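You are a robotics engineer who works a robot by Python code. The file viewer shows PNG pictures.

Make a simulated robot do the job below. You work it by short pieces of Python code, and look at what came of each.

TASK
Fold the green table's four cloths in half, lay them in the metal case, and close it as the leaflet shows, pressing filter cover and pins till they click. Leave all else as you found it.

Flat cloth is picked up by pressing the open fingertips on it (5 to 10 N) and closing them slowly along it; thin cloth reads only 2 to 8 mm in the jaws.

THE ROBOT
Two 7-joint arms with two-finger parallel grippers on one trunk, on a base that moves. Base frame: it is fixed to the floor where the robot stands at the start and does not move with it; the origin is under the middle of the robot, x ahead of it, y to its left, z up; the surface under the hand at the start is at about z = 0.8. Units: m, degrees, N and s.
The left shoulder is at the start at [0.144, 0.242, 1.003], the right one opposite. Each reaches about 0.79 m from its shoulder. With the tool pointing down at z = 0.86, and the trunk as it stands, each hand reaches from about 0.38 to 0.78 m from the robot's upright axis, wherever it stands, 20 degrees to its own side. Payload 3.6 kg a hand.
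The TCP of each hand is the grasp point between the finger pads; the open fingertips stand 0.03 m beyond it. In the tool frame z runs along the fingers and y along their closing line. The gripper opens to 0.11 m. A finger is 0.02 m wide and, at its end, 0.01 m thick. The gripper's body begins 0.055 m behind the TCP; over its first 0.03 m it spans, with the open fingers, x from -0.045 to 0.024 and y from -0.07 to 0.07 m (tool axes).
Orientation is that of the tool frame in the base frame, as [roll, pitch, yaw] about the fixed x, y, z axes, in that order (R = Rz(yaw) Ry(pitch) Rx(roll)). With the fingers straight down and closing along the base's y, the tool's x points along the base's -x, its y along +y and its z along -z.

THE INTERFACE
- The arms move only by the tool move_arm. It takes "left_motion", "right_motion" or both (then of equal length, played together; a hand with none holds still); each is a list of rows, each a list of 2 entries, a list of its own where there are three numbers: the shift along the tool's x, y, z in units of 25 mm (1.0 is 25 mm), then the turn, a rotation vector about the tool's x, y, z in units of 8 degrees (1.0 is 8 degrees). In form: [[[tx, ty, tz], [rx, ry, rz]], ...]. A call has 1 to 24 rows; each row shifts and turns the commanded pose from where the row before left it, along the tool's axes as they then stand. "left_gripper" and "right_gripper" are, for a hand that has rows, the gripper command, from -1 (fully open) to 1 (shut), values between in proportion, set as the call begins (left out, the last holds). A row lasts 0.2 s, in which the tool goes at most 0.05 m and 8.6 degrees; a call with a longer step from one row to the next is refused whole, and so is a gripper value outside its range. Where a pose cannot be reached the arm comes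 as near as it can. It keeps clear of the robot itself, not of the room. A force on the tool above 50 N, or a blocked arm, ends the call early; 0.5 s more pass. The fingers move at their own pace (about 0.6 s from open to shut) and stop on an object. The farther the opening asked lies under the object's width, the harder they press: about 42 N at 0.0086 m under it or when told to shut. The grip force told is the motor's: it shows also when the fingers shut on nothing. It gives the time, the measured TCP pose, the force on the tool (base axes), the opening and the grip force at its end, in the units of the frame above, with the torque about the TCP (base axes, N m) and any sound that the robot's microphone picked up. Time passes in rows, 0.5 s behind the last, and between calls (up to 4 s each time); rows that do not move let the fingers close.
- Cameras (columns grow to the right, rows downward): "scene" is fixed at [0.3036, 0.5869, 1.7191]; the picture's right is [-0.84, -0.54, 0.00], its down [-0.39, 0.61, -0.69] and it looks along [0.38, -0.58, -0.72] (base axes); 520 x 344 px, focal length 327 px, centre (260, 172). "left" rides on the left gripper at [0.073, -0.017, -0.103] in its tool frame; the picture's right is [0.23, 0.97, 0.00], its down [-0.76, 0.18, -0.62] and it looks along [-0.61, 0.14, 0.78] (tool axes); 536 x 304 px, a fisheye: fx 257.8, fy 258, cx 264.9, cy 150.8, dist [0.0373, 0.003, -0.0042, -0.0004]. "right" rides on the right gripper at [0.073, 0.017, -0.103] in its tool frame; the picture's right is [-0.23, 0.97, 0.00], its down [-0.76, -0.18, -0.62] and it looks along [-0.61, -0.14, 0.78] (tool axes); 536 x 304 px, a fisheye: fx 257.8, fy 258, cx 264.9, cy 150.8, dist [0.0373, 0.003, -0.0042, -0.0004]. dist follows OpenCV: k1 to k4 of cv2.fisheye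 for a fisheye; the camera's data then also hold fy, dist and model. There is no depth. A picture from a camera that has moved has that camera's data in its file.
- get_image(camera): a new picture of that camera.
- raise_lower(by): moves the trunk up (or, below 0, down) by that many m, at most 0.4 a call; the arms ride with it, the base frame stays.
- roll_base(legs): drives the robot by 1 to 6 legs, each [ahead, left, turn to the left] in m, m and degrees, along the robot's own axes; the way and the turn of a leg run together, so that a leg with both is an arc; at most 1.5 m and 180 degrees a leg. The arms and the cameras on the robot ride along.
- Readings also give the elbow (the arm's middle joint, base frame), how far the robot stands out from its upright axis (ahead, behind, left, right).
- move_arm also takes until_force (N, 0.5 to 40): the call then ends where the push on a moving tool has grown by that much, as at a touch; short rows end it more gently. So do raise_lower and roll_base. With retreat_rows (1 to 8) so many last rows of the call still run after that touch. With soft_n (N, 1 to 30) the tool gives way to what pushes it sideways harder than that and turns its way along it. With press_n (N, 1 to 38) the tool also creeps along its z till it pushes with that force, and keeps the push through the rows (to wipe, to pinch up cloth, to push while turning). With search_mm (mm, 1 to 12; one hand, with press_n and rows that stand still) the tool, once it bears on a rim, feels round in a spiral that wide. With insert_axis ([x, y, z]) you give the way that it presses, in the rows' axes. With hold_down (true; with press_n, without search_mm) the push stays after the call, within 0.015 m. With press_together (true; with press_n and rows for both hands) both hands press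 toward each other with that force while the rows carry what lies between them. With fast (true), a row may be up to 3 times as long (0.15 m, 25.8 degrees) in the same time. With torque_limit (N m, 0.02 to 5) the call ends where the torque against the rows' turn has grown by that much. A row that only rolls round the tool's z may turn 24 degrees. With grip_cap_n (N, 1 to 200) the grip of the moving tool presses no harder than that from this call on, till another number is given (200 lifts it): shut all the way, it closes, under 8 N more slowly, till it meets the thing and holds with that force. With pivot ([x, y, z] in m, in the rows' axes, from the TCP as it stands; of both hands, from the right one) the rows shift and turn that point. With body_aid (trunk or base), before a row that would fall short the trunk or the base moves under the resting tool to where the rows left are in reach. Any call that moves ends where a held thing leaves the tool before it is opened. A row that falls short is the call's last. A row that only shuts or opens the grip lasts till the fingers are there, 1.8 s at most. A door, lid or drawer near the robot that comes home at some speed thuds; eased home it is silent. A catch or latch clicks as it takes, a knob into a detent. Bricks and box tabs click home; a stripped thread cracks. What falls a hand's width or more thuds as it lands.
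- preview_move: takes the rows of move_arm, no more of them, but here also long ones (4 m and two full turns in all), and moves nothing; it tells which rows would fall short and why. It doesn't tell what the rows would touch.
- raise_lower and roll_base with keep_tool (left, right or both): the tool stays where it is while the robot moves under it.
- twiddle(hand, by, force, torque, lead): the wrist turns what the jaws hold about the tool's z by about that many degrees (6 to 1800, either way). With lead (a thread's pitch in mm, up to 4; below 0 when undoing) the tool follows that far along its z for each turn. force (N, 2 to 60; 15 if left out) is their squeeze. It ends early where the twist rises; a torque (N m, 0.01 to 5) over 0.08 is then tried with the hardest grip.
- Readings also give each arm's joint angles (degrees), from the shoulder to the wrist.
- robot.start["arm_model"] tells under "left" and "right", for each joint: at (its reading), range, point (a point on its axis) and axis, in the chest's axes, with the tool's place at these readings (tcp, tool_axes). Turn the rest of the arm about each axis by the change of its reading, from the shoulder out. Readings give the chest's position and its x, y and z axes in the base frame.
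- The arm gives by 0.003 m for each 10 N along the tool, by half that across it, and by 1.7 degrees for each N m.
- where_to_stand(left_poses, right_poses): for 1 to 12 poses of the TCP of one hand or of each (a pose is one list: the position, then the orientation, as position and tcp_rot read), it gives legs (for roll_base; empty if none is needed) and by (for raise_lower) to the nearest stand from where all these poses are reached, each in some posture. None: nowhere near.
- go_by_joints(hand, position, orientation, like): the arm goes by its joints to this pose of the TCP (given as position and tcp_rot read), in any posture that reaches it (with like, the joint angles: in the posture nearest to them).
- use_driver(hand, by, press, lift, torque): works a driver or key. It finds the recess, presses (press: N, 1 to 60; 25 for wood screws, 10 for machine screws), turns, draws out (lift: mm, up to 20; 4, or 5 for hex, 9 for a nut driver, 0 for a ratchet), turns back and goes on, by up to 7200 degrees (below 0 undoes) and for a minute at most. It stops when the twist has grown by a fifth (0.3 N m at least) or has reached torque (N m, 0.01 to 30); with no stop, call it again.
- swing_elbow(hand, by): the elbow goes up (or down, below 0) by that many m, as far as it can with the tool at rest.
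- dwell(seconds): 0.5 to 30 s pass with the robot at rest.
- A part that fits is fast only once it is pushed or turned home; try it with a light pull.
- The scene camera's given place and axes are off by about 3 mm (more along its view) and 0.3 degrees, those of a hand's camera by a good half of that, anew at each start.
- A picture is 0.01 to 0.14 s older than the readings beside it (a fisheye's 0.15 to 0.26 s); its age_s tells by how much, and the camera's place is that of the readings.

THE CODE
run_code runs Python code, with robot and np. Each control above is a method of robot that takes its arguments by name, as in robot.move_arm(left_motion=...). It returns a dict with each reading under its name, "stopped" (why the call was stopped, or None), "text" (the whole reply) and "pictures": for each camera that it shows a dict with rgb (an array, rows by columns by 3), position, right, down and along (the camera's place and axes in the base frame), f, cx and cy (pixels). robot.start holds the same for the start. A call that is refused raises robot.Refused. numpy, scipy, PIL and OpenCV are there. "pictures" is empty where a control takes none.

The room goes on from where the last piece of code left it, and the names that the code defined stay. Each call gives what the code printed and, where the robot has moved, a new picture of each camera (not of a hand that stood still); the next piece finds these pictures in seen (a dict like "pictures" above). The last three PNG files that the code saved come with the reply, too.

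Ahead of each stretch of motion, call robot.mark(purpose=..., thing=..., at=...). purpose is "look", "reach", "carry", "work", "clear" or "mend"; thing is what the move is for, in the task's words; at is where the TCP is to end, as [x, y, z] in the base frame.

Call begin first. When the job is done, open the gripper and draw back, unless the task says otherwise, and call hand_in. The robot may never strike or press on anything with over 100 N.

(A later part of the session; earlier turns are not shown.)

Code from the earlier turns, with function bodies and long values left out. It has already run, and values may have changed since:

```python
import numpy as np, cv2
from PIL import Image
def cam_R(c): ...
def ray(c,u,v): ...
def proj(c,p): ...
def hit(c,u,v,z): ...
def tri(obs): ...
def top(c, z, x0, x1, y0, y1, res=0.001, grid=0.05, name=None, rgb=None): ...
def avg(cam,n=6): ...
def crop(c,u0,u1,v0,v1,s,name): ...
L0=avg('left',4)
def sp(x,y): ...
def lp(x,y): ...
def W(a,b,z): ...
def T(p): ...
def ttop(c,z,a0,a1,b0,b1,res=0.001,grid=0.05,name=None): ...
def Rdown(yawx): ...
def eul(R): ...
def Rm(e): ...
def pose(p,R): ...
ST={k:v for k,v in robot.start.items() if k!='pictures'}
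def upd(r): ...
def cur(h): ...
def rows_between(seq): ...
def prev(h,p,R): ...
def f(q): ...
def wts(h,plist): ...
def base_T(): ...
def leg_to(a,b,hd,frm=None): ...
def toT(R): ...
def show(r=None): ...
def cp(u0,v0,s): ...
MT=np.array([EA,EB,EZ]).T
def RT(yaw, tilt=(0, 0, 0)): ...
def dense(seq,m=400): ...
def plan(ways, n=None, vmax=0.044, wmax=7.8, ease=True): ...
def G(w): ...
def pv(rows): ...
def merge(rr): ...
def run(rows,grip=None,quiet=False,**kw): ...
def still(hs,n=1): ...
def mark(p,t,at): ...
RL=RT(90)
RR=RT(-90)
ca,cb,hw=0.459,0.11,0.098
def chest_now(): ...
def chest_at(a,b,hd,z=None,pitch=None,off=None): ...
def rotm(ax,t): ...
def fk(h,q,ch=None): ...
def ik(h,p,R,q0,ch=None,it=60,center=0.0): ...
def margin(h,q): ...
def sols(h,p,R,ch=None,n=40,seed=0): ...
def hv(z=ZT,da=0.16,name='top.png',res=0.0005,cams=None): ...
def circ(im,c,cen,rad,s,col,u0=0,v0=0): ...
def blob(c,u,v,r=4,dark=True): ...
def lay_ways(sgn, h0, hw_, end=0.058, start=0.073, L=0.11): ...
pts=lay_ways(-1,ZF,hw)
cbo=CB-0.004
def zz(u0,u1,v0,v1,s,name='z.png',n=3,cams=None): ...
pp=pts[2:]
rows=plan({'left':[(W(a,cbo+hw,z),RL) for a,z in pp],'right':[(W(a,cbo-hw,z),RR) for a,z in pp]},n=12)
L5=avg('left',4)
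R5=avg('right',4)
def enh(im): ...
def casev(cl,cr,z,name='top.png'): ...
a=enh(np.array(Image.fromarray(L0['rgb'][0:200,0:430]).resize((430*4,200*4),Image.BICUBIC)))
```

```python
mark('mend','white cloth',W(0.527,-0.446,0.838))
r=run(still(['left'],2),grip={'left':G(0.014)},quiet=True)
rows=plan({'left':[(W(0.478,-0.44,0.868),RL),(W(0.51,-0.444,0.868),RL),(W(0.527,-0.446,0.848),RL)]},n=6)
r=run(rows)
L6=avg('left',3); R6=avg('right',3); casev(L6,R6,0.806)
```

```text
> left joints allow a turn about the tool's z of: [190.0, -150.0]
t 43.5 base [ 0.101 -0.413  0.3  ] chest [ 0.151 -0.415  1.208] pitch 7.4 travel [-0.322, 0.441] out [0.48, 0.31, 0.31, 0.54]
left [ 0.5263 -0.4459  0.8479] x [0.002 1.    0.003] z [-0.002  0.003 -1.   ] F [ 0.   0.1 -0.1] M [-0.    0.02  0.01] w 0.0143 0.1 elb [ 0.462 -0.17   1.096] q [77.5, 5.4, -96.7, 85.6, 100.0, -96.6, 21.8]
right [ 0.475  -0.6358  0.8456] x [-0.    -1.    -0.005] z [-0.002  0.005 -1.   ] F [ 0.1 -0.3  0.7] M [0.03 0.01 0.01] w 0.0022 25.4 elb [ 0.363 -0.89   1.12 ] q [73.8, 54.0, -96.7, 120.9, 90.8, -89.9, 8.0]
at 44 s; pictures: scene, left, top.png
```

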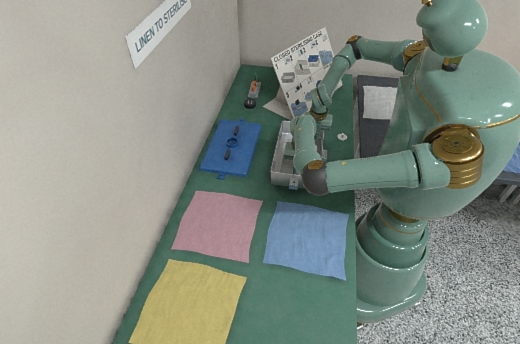

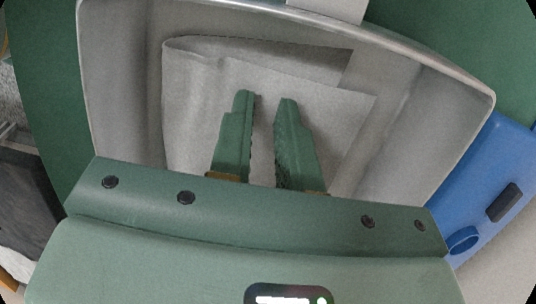

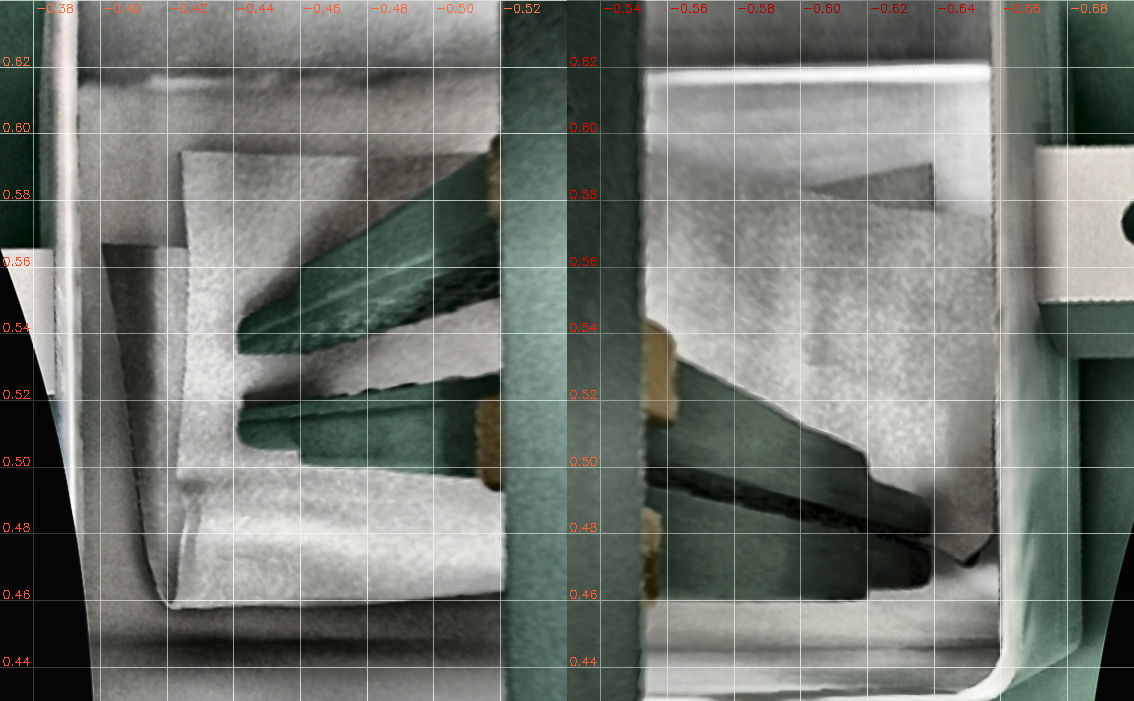

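```python
r=run({'left':[[[0,0,0.3],[0,0,0]]]+[[[0,0,0],[0,0,0]]]*4},press_n=2.5)
def shift_rows(h,dT,n):
    R=cur(h)[1]; d=R.T@(MT@np.array(dT,float))/0.025/n
    return [[[float(x) for x in d],[0,0,0]]]*n
if T(ST['left_force'])[2]>1.0:
    r=run({'left':shift_rows('left',[-0.016,0.005,0],5)},press_n=2.5)
L6=avg('left',3); R6=avg('right',3); casev(L6,R6,0.806)
```

```text
> left joints allow a turn about the tool's z of: [190.0, -150.0]
t 44.7 base [ 0.101 -0.413  0.3  ] chest [ 0.151 -0.415  1.208] pitch 7.4 travel [-0.322, 0.441] out [0.48, 0.31, 0.31, 0.54]
left [ 0.5265 -0.4459  0.8393] x [0.002 1.    0.005] z [ 0.002  0.005 -1.   ] F [0.4 0.6 3. ] M [ 0.02 -0.02  0.01] w 0.0143 0.1 elb [ 0.46  -0.172  1.091] q [76.5, 5.1, -97.0, 84.6, 98.6, -95.8, 21.1]
right [ 0.4749 -0.6359  0.8456] x [-0.    -1.    -0.005] z [-0.002  0.005 -1.   ] F [ 0.  -0.4  0.8] M [0.04 0.02 0.01] w 0.0022 26.4 elb [ 0.363 -0.89   1.12 ] q [73.7, 54.0, -96.7, 120.9, 90.8, -89.8, 8.0]
  > left joints allow a turn about the tool's z of: [190.0, -150.0]
t 46.1 base [ 0.101 -0.413  0.3  ] chest [ 0.151 -0.415  1.208] pitch 7.4 travel [-0.322, 0.441] out [0.46, 0.31, 0.31, 0.54]
left [ 0.51   -0.4403  0.8395] x [0.002 1.    0.003] z [ 0.003  0.003 -1.   ] F [ 0.7 -0.8  3.5] M [-0.   -0.01  0.01] w 0.0143 0.1 elb [ 0.46  -0.162  1.091] q [76.6, 6.8, -98.0, 89.4, 97.9, -95.9, 24.4]
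right [ 0.4749 -0.6359  0.8456] x [-0.    -1.    -0.005] z [-0.002  0.005 -1.   ] F [ 0.1 -0.1  0.7] M [0.05 0.01 0.01] w 0.0022 25.8 elb [ 0.363 -0.89   1.12 ] q [73.7, 54.0, -96.7, 120.9, 90.8, -89.8, 8.0]
at 46 s; pictures: scene, left, top.png
```

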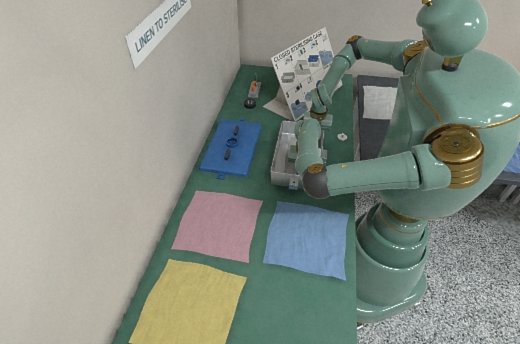

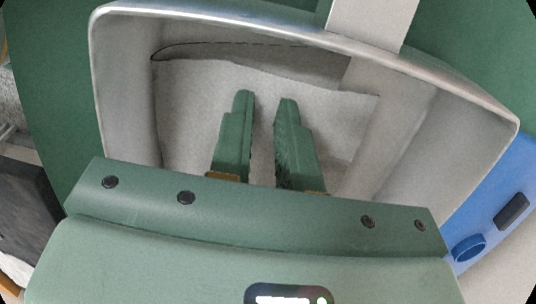

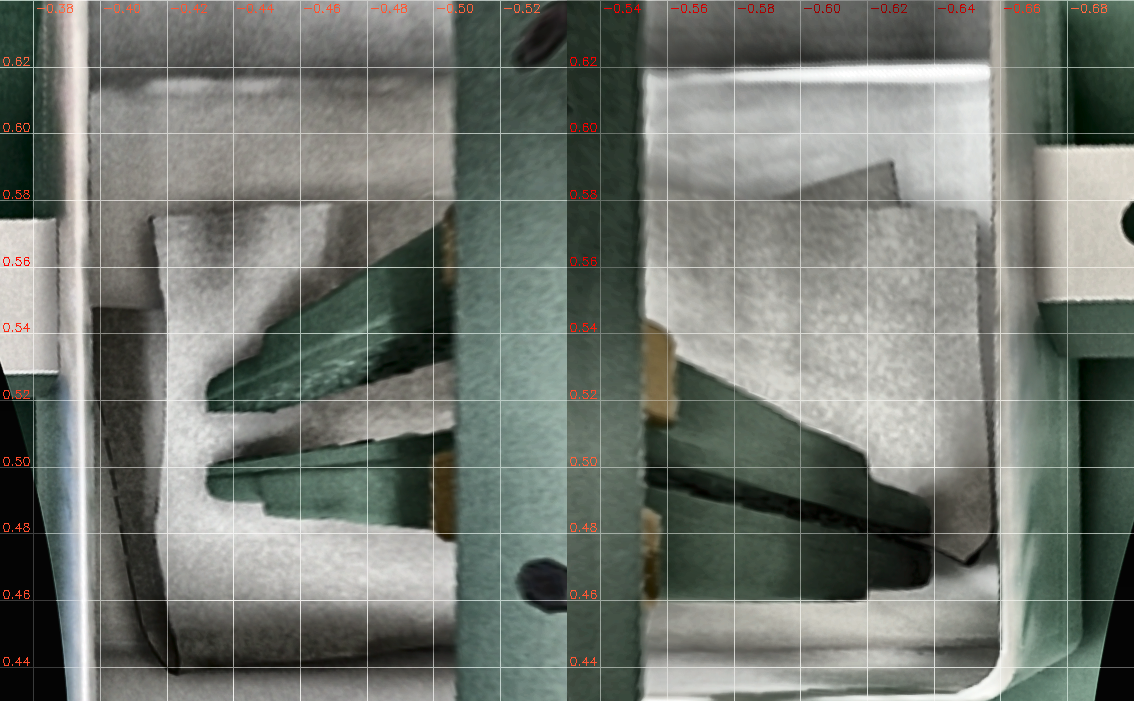

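```python
r=run({'left':shift_rows('left',[0.018,-0.005,0],4)},press_n=2.5,quiet=True)
r=run(still(['right'],2),grip={'right':G(0.014)},quiet=True)
RLf=RT(0)
tl=T(cur('left')[0])
rows=plan({'left':[(W(tl[0],tl[1],0.868),RL),(W(0.555,-0.45,0.875),RT(50)),(W(0.585,-0.452,0.865),RLf)],
           'right':[(W(0.478,-0.636,0.868),RR),(W(0.51,-0.645,0.875),RR),(W(0.545,-0.655,0.865),RR)]})
print(pv(rows))
r=run(rows)
L6=avg('left',3); R6=avg('right',3); casev(L6,R6,0.807)
```

```text
(14, 'every row is in reach')
  > left joints allow a turn about the tool's z of: [90.0, -280.0]
  > right joints allow a turn about the tool's z of: [170.0, -170.0]
t 51.4 base [ 0.101 -0.413  0.3  ] chest [ 0.152 -0.415  1.208] pitch 7.4 travel [-0.322, 0.441] out [0.58, 0.31, 0.3, 0.53]
left [ 0.5858 -0.452   0.8639] x [ 1.     0.003 -0.005] z [-0.005  0.002 -1.   ] F [ 0.   0.1 -0.4] M [-0.02 -0.    0.01] w 0.0143 0.1 elb [ 0.457 -0.194  1.087] q [74.7, 0.9, -85.9, 70.3, 100.1, -103.8, -78.4]
right [ 0.5452 -0.654   0.8656] x [-0.    -1.     0.005] z [-0.002 -0.005 -1.   ] F [-0.2 -0.1 -0.1] M [ 0.02 -0.03  0.  ] w 0.0143 0.0 elb [ 0.38  -0.879  1.131] q [77.8, 51.0, -93.0, 107.8, 99.5, -91.9, -2.9]
at 51 s; pictures: scene, right, left, top.png
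```

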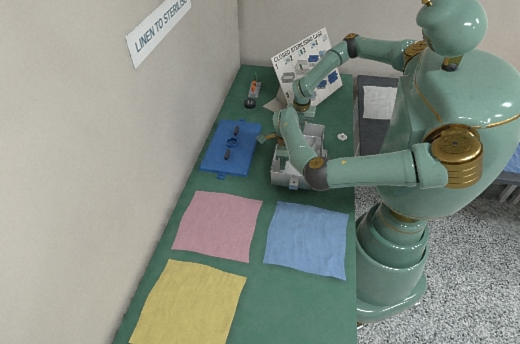

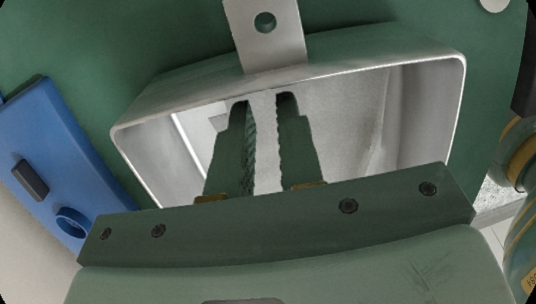

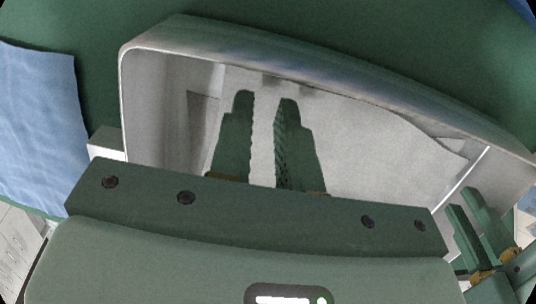

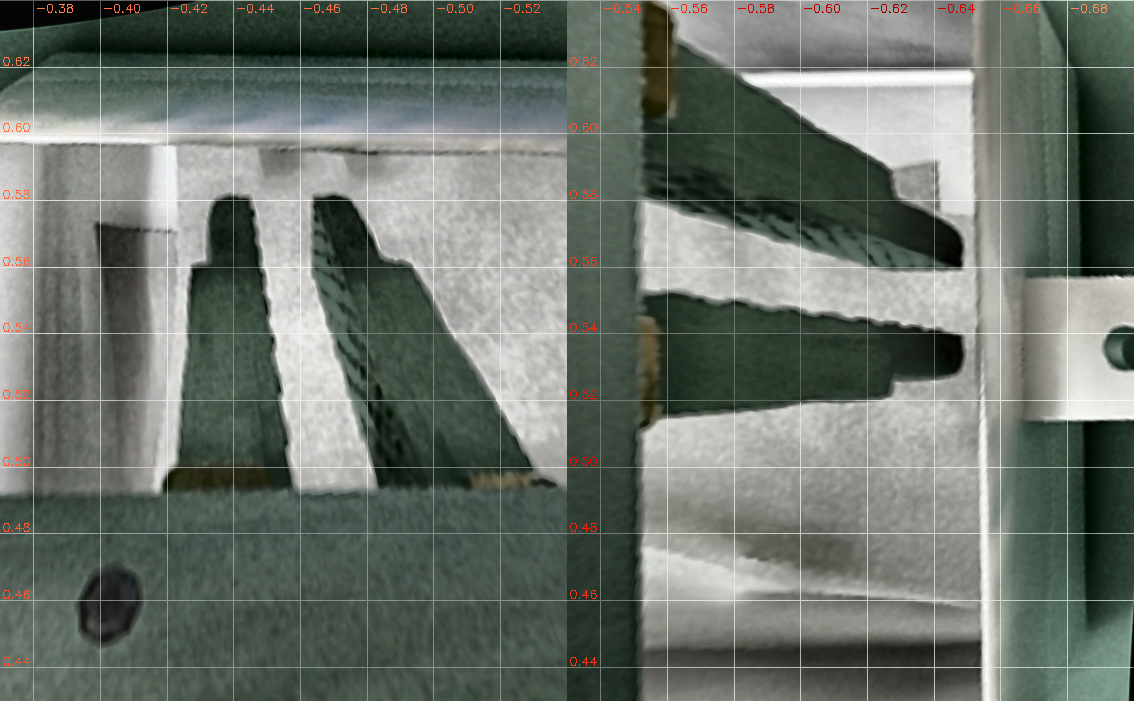

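```python
rows=plan({'left':[(W(0.589,-0.455,0.843),RLf)],'right':[(W(0.545,-0.659,0.843),RR)]},n=3)
for h in rows: rows[h]=rows[h]+[[[0,0,0],[0,0,0]]]
r=run(rows,grip={'left':G(0.046),'right':G(0.046)},quiet=True)
r=run(still(['left','right'],6),press_n=6)
L6=avg('left',2); R6=avg('right',2); casev(L6,R6,0.807,'before.png')
```

```text
> left joints allow a turn about the tool's z of: [90.0, -260.0]
  > right joints allow a turn about the tool's z of: [180.0, -160.0]
t 54.0 base [ 0.101 -0.413  0.3  ] chest [ 0.151 -0.415  1.208] pitch 7.4 travel [-0.322, 0.441] out [0.58, 0.31, 0.3, 0.53]
left [ 0.5883 -0.4552  0.8387] x [1.    0.002 0.005] z [ 0.005 -0.003 -1.   ] F [-0.6 -0.1  8.9] M [-0.04  0.05  0.  ] w 0.0462 0.1 elb [ 0.452 -0.204  1.074] q [72.0, -0.7, -86.1, 66.0, 95.8, -100.1, -82.2]
right [ 0.5446 -0.6592  0.8365] x [ 0.002 -1.    -0.007] z [ 0.002  0.007 -1.   ] F [ 0.3 -1.   6.1] M [0.06 0.15 0.02] w 0.0462 0.1 elb [ 0.375 -0.878  1.116] q [73.8, 50.7, -92.8, 104.8, 95.2, -87.4, -6.7]
at 54 s; pictures: scene, right, left, before.png
```

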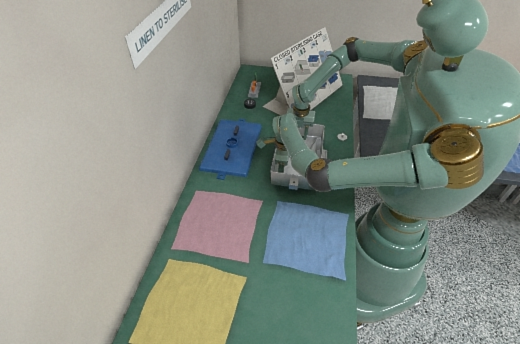

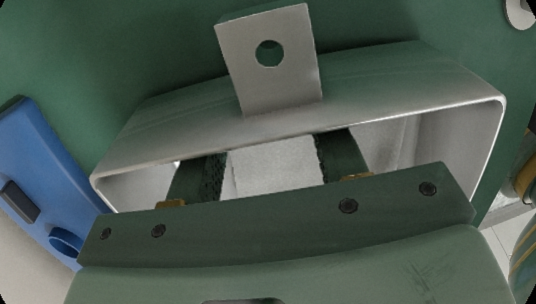

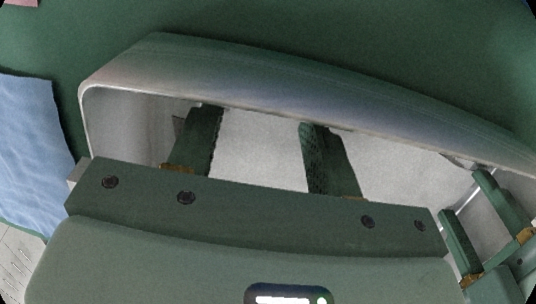

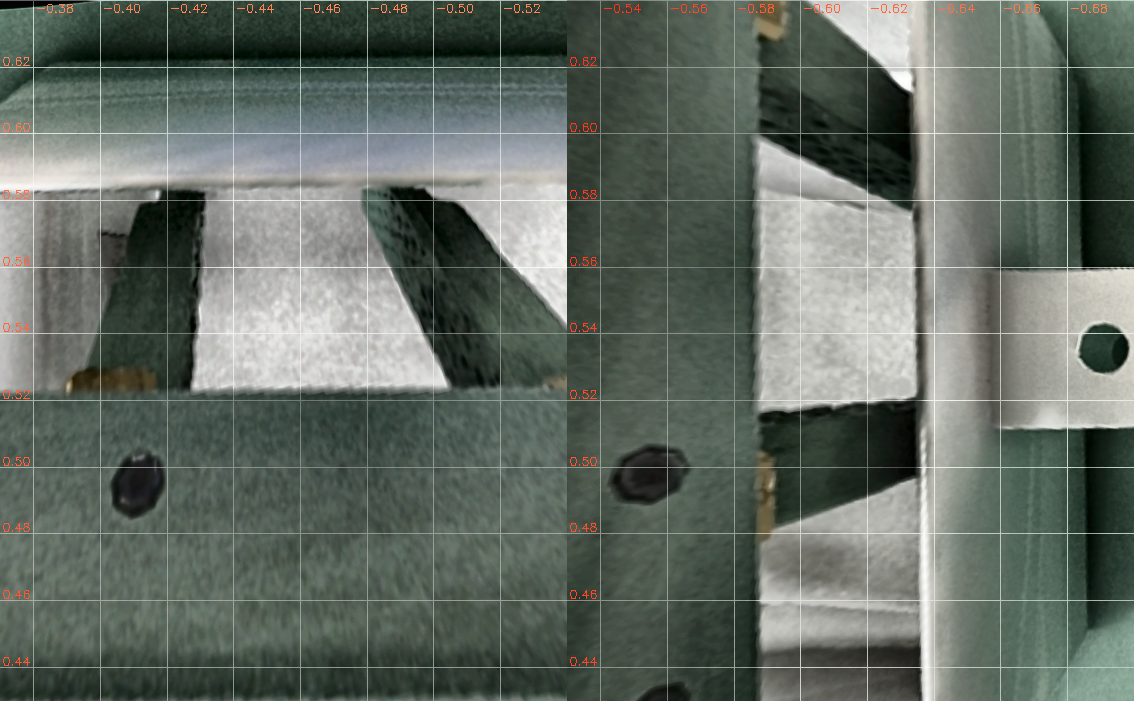

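```python
r=run(still(['left','right'],7),grip={'left':1,'right':1},press_n=7,grip_cap_n=25)
```

```text
> left joints allow a turn about the tool's z of: [90.0, -260.0]
  > right joints allow a turn about the tool's z of: [180.0, -160.0]
t 60.4 base [ 0.101 -0.413  0.3  ] chest [ 0.15  -0.415  1.208] pitch 7.4 travel [-0.322, 0.441] out [0.58, 0.31, 0.3, 0.53]
left [ 0.5877 -0.4553  0.8386] x [1.    0.003 0.005] z [ 0.005 -0.002 -1.   ] F [ 0.1 -0.6  7.3] M [-0.06  0.04  0.  ] w 0.0095 23.3 elb [ 0.452 -0.204  1.074] q [72.0, -0.7, -86.1, 66.1, 95.7, -100.3, -82.0]
right [ 0.5445 -0.658   0.8364] x [-0.    -1.    -0.005] z [ 0.01   0.005 -1.   ] F [0.6 1.2 6.8] M [ 0.1   0.04 -0.01] w 0.0 8.1 elb [ 0.375 -0.878  1.116] q [73.7, 50.7, -92.8, 105.2, 94.5, -87.3, -6.2]
at 60 s; pictures: scene, right, left
```

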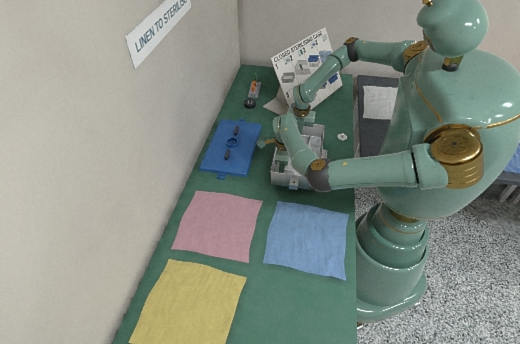

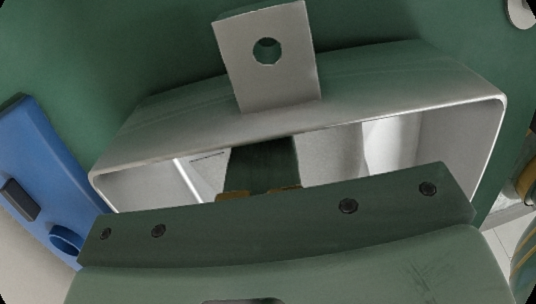

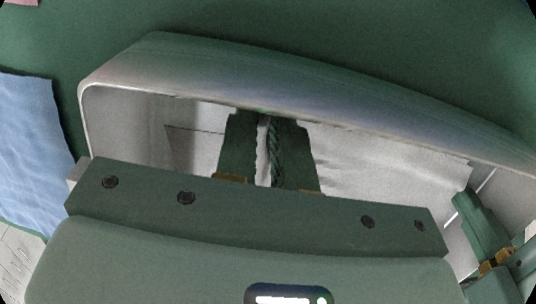

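```python
L6=avg('left',3); R6=avg('right',3)
Image.fromarray(enh(np.array(Image.fromarray(L6['rgb'][70:280,130:536]).resize((406*4,210*4),Image.BICUBIC)))).save('a.png')
Image.fromarray(enh(np.array(Image.fromarray(R6['rgb'][90:230,120:460]).resize((340*4,140*4),Image.BICUBIC)))).save('b.png')
Image.fromarray(enh(ttop(L6,0.809,0.43,0.64,-0.70,-0.37,res=0.0003,grid=0.02))).save('c.png')
```

```text
at 60 s; pictures: a.png, b.png, c.png
```

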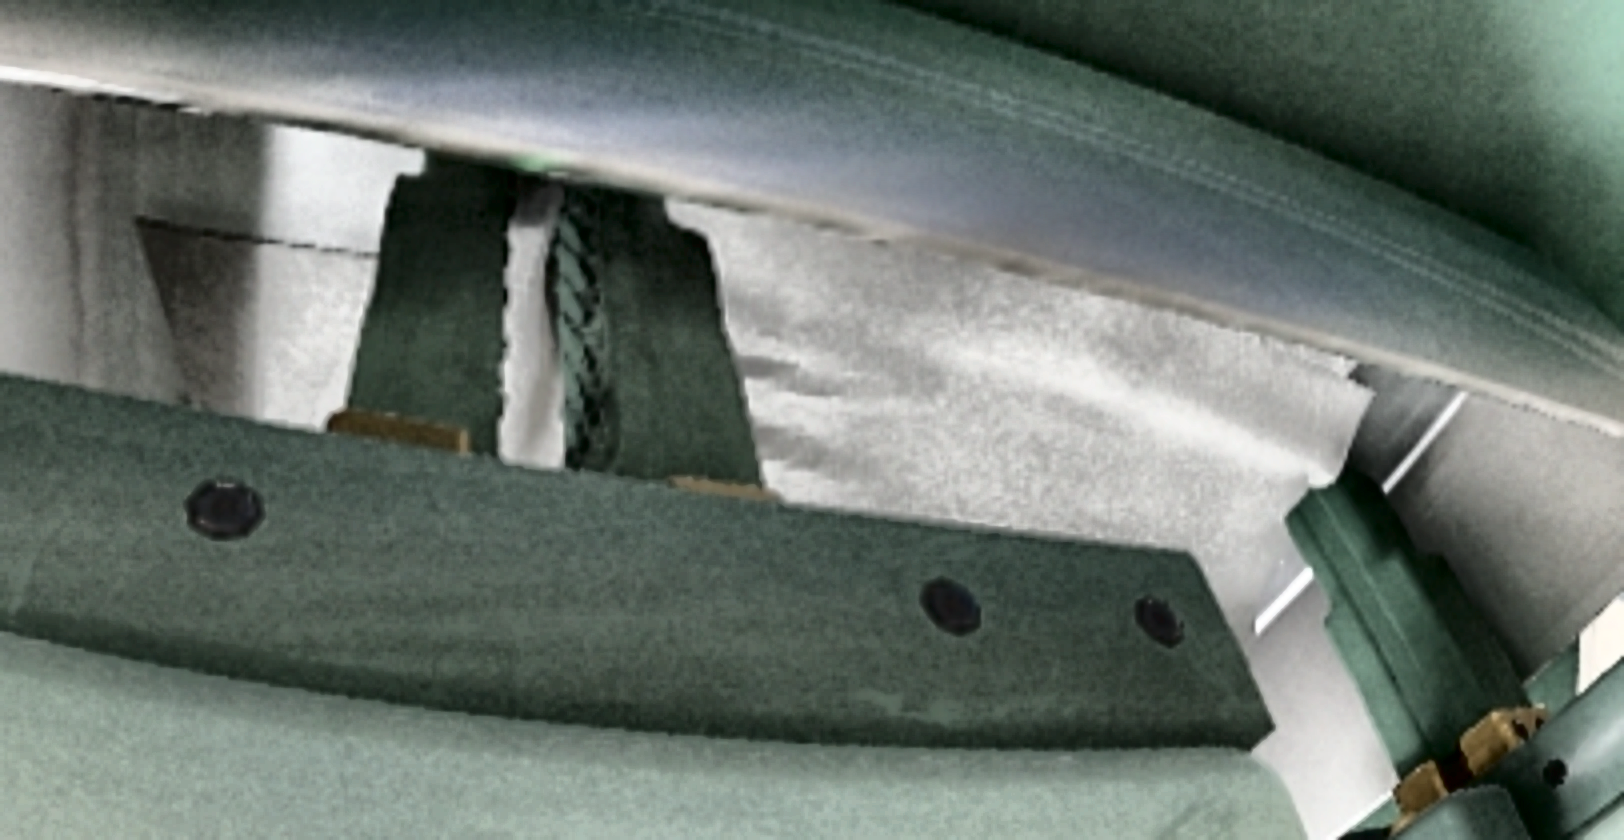

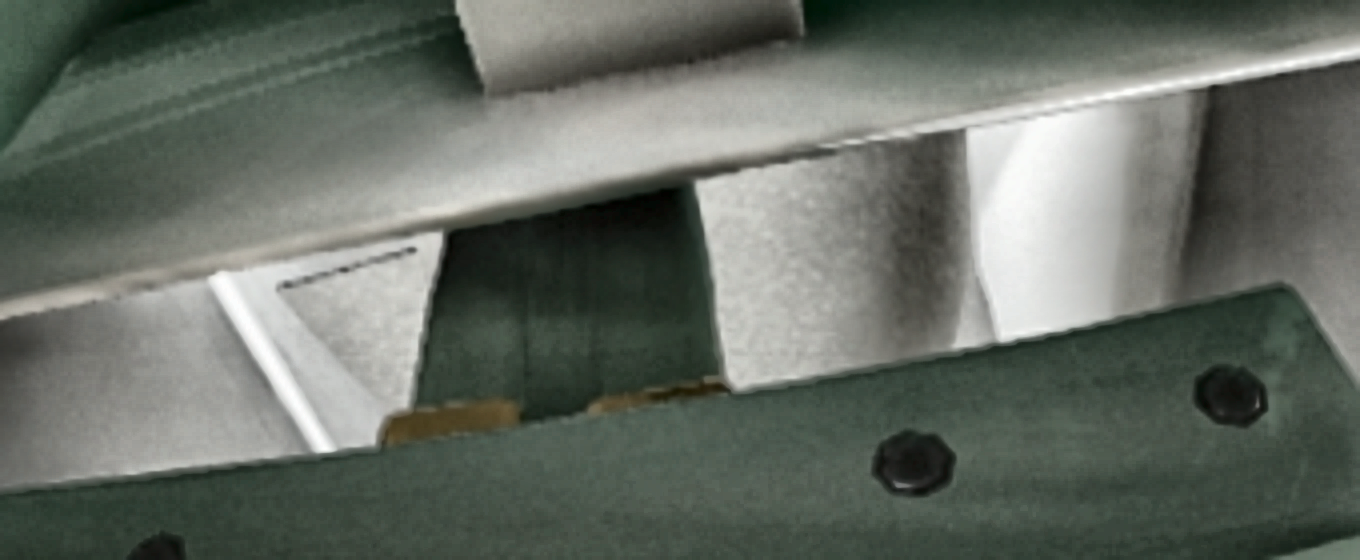

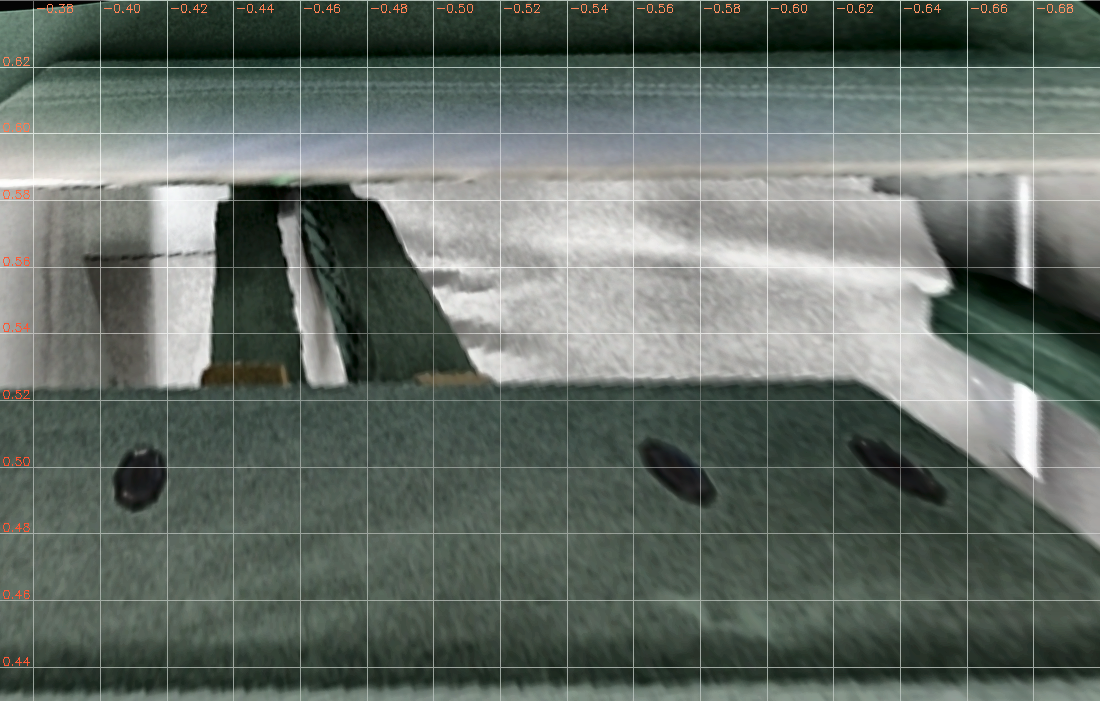

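```python
rows=plan({'left':[(W(0.585,-0.455,0.858),RLf),(W(0.55,-0.453,0.88),RLf),(W(0.515,-0.452,0.875),RLf),(W(0.495,-0.452,0.862),RLf)],
           'right':[(W(0.545,-0.655,0.87),RR),(W(0.56,-0.635,0.92),RT(-115)),(W(0.585,-0.615,0.92),RT(-150)),(W(0.59,-0.605,0.895),RT(-175))]})
print(pv(rows))
r=run(rows,grip={'right':G(0.03)})
L6=avg('left',3); R6=avg('right',3)
def casev2(cams,z=0.809,name='top.png'):
    Image.fromarray(np.vstack([enh(ttop(c,z,0.43,0.64,-0.70,-0.37,res=0.0003,grid=0.02)) for c in cams])).save(name)
casev2([L6,R6])
```

```text
(14, 'every row is in reach')
  > left joints allow a turn about the tool's z of: [110.0, -240.0]
  > right joints allow a turn about the tool's z of: [90.0, -260.0]
t 63.6 base [ 0.101 -0.413  0.3  ] chest [ 0.151 -0.415  1.208] pitch 7.4 travel [-0.322, 0.441] out [0.54, 0.31, 0.31, 0.49]
left [ 0.4964 -0.4508  0.8594] x [ 1.    -0.002 -0.002] z [-0.002  0.    -1.   ] F [-0.2 -0.1 -0.2] M [ 0.01 -0.04  0.  ] w 0.0095 23.5 elb [ 0.454 -0.166  1.076] q [73.2, 6.2, -91.5, 92.6, 99.1, -105.5, -59.9]
right [ 0.5911 -0.6058  0.8907] x [-0.996 -0.091  0.01 ] z [-0.01  -0.006 -1.   ] F [-0.2 -0.5 -0.1] M [ 0.06 -0.03  0.  ] w 0.0299 0.1 elb [ 0.428 -0.831  1.157] q [87.6, 39.6, -99.2, 97.2, 107.5, -91.1, 81.7]
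at 64 s; pictures: scene, right, left, top.png
```

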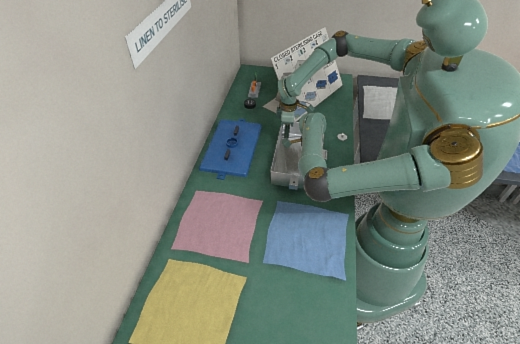

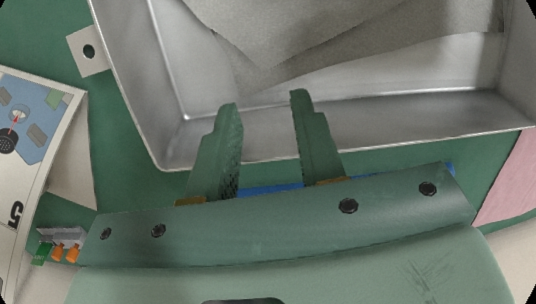

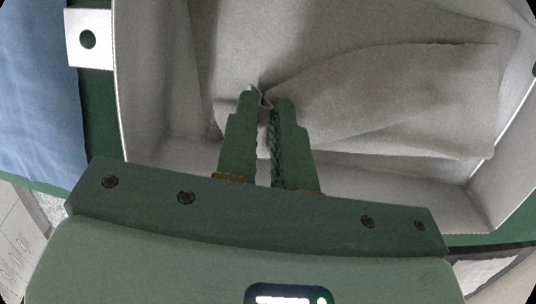

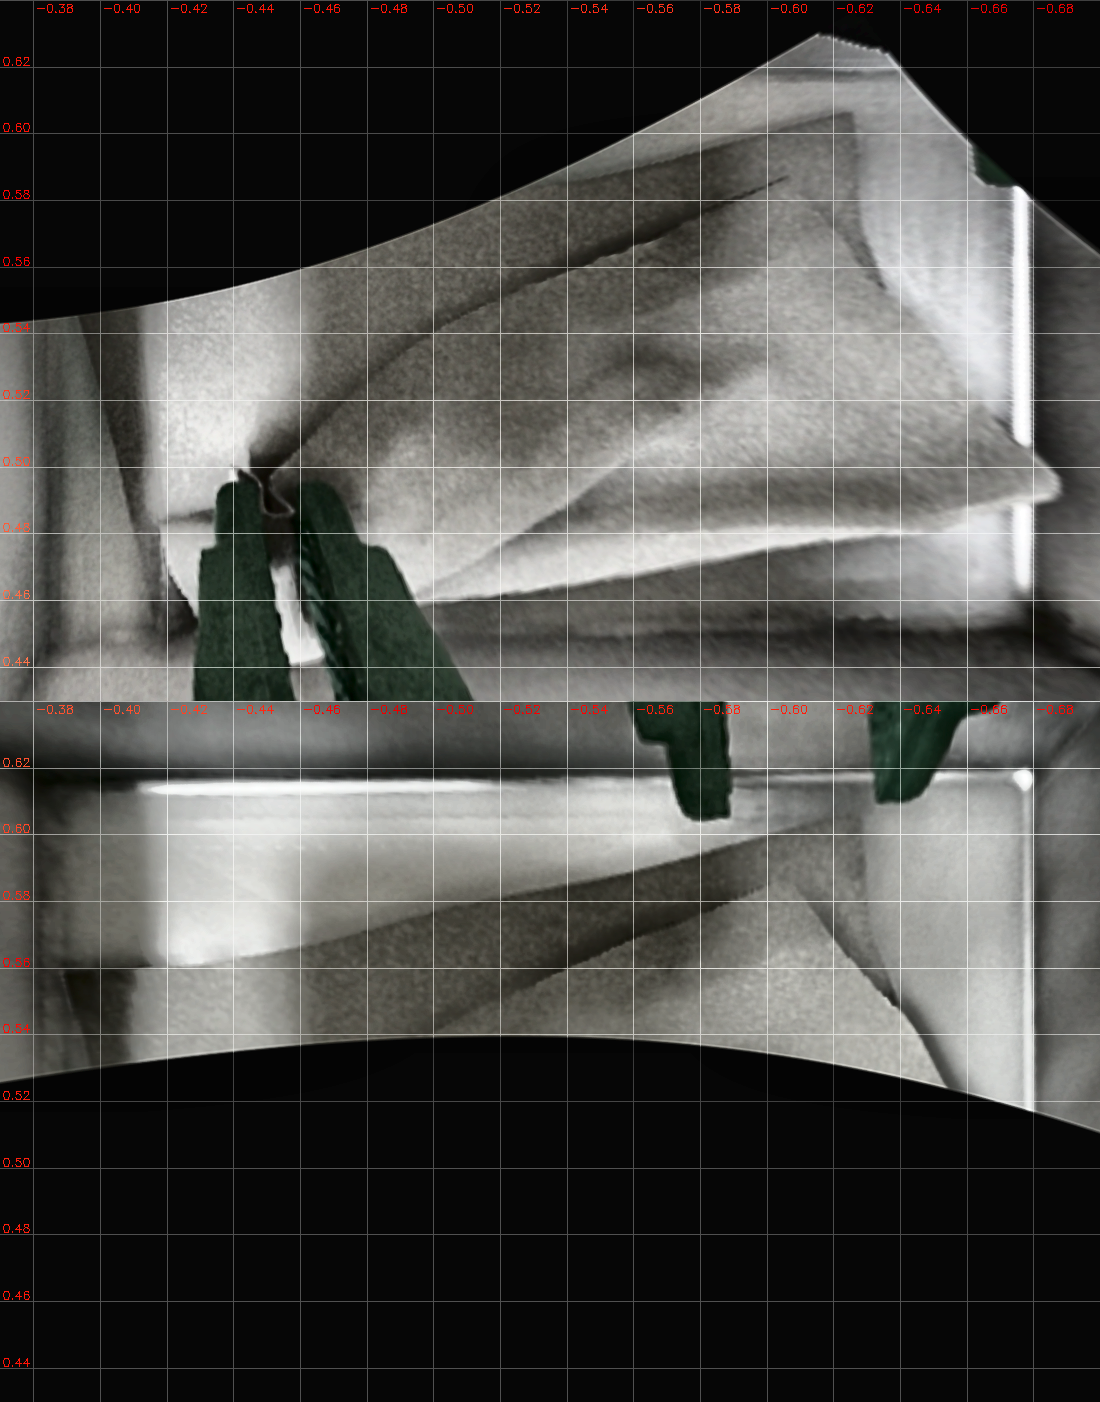

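```python
Rn=RT(8)
rows=plan({'left':[(W(0.515,-0.452,0.872),RLf),(W(0.545,-0.452,0.866),RT(5)),(W(0.562,-0.448,0.848),Rn)]},n=8)
r=run(rows)
L6=avg('left',3); R6=avg('right',3); casev2([L6,R6])
```

```text
> left joints allow a turn about the tool's z of: [100.0, -240.0]
t 65.6 base [ 0.101 -0.413  0.3  ] chest [ 0.151 -0.415  1.208] pitch 7.4 travel [-0.322, 0.441] out [0.55, 0.31, 0.3, 0.49]
left [ 0.5621 -0.4482  0.8477] x [0.991 0.137 0.002] z [ 0.002  0.    -1.   ] F [-0.1 -0.1 -0.2] M [ 0.01 -0.    0.01] w 0.0095 24.1 elb [ 0.454 -0.182  1.076] q [72.8, 3.3, -88.1, 76.3, 97.7, -102.1, -67.0]
right [ 0.591  -0.6058  0.8909] x [-0.996 -0.092  0.009] z [-0.008 -0.006 -1.   ] F [-0.3 -0.5 -0.4] M [ 0.07 -0.05  0.  ] w 0.0299 0.2 elb [ 0.428 -0.831  1.157] q [87.6, 39.6, -99.1, 97.3, 107.5, -91.1, 81.6]
at 66 s; pictures: scene, left, top.png
```

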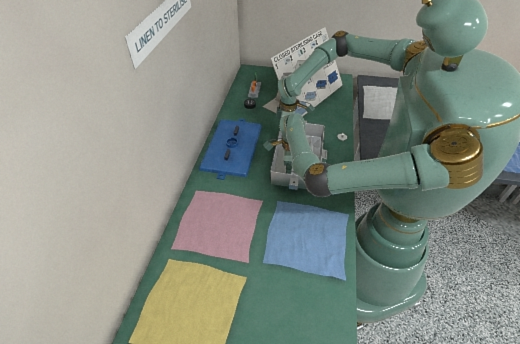

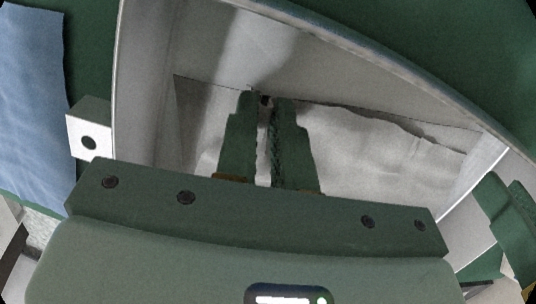

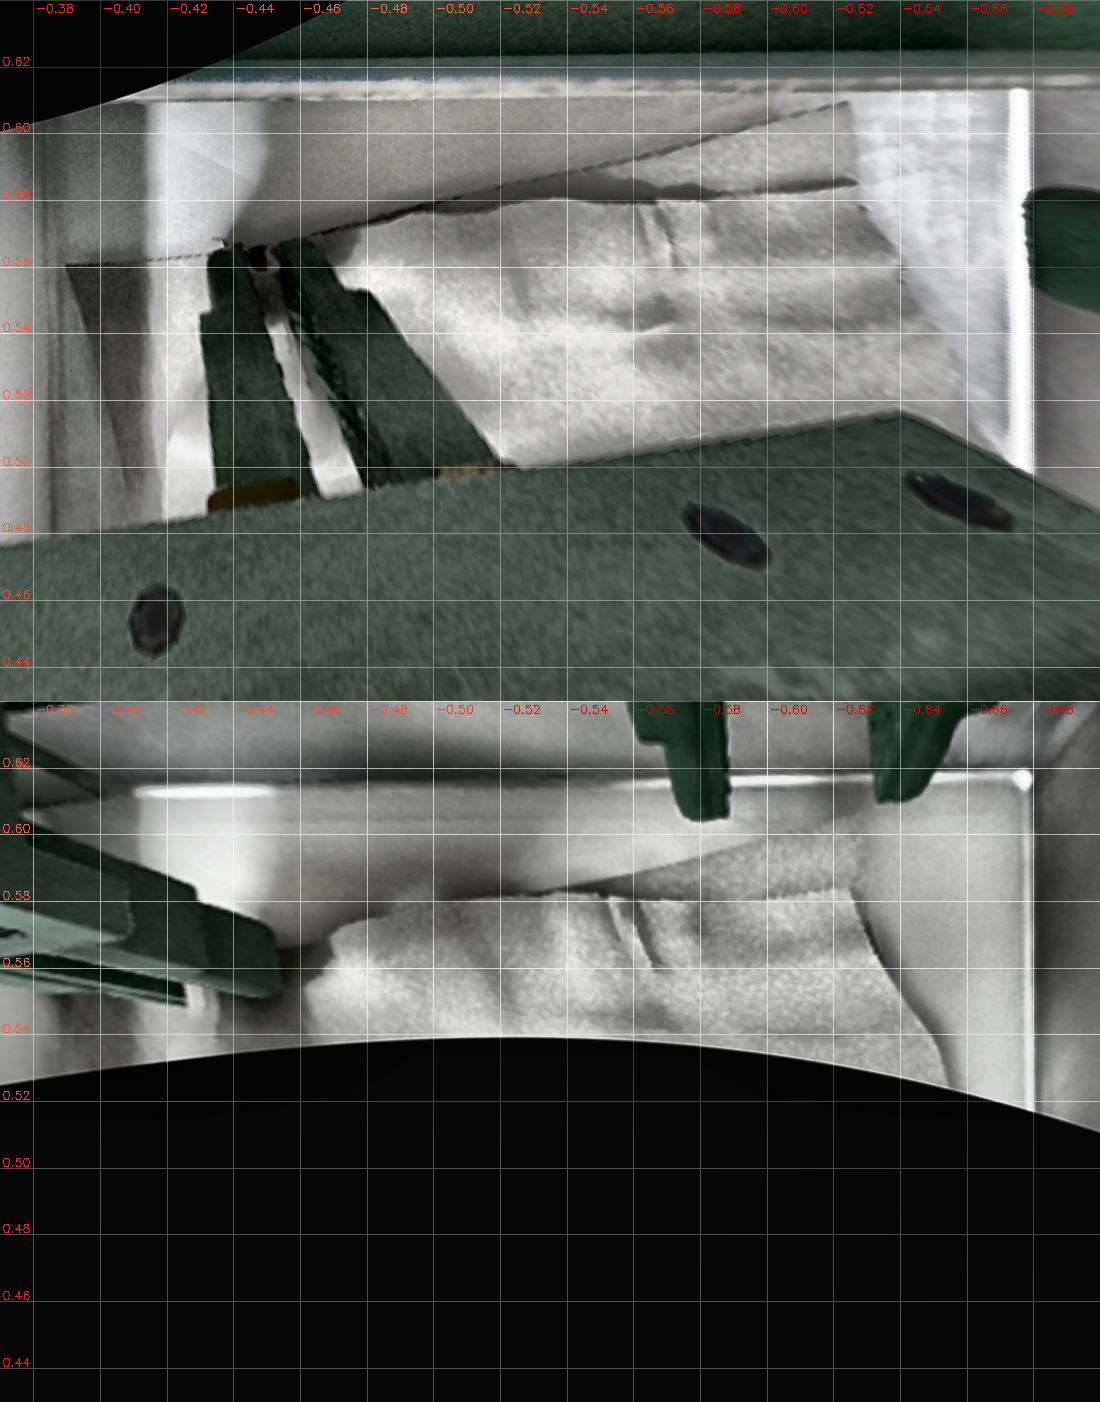

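```python
rows=plan({'left':[(W(0.563,-0.439,0.846),Rn)]},n=3)
r=run(rows,quiet=True)
r=run(still(['left'],3),grip={'left':G(0.05)},quiet=True)
rows=plan({'left':[(W(0.563,-0.439,0.90),Rn)]},n=4)
r=run(rows)
L6=avg('left',3); R6=avg('right',3); casev2([L6,R6])
```

```text
> left joints allow a turn about the tool's z of: [110.0, -270.0]
t 69.0 base [ 0.101 -0.413  0.3  ] chest [ 0.151 -0.415  1.208] pitch 7.4 travel [-0.322, 0.441] out [0.56, 0.31, 0.31, 0.49]
left [ 0.5639 -0.4389  0.9001] x [0.991 0.137 0.   ] z [ 0.    -0.002 -1.   ] F [-0.1 -0.1  0.2] M [ 0.01 -0.01  0.  ] w 0.0495 0.0 elb [ 0.466 -0.166  1.107] q [78.7, 6.1, -86.9, 82.7, 105.6, -107.5, -61.9]
right [ 0.5911 -0.6057  0.8908] x [-0.996 -0.092  0.01 ] z [-0.01  -0.006 -1.   ] F [-0.  -0.5 -0.2] M [ 0.07 -0.01  0.  ] w 0.0299 0.1 elb [ 0.428 -0.831  1.157] q [87.6, 39.6, -99.1, 97.3, 107.5, -91.1, 81.6]
at 69 s; pictures: scene, left, top.png
```

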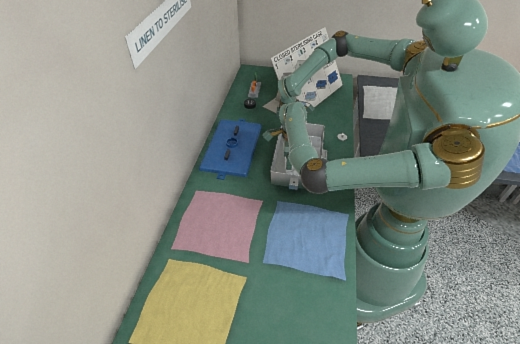

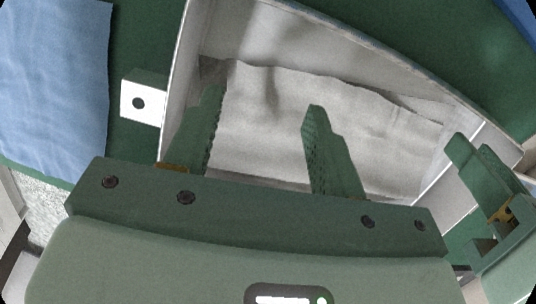

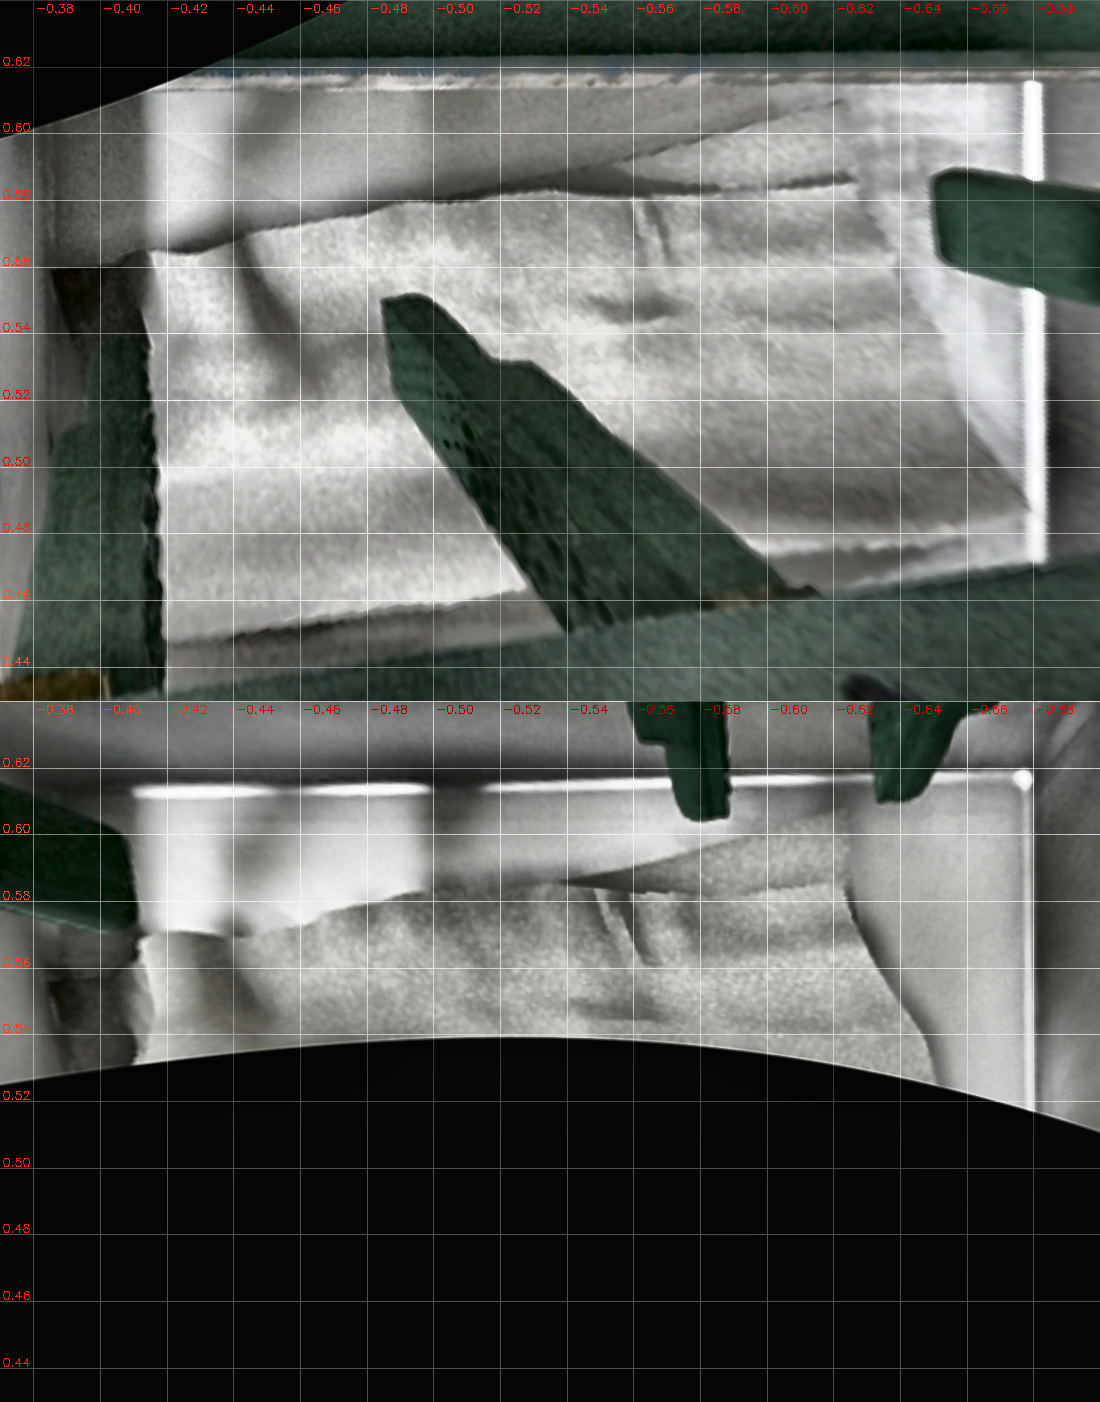

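```python
Rr=RT(-172)
rows=plan({'left':[(W(0.556,-0.424,0.868),Rn),(W(0.555,-0.422,0.848),Rn)],'right':[(W(0.574,-0.611,0.865),Rr),(W(0.571,-0.612,0.846),Rr)]},n=5)
r=run(rows,grip={'left':1,'right':1},quiet=True)
r=run(still(['left','right'],6),press_n=2.5)
```

```text
> left joints allow a turn about the tool's z of: [100.0, -240.0]
  > right joints allow a turn about the tool's z of: [90.0, -250.0]
t 72.3 base [ 0.101 -0.413  0.3  ] chest [ 0.151 -0.415  1.208] pitch 7.4 travel [-0.322, 0.441] out [0.55, 0.31, 0.32, 0.5]
left [ 0.5535 -0.4218  0.8422] x [ 0.99   0.144 -0.003] z [-0.004  0.001 -1.   ] F [ 0.  -0.2  0. ] M [ 0.04 -0.01  0.01] w 0.0 32.5 elb [ 0.451 -0.154  1.072] q [72.0, 8.4, -88.5, 82.3, 97.2, -102.1, -65.6]
right [ 0.5712 -0.6123  0.8409] x [-0.991 -0.132  0.   ] z [-0.     0.003 -1.   ] F [-0.2 -0.5 -0.1] M [ 0.05 -0.03  0.  ] w 0.0 32.6 elb [ 0.417 -0.837  1.129] q [81.0, 41.0, -99.9, 98.3, 98.7, -85.0, 78.5]
at 72 s; pictures: scene, right, left
```

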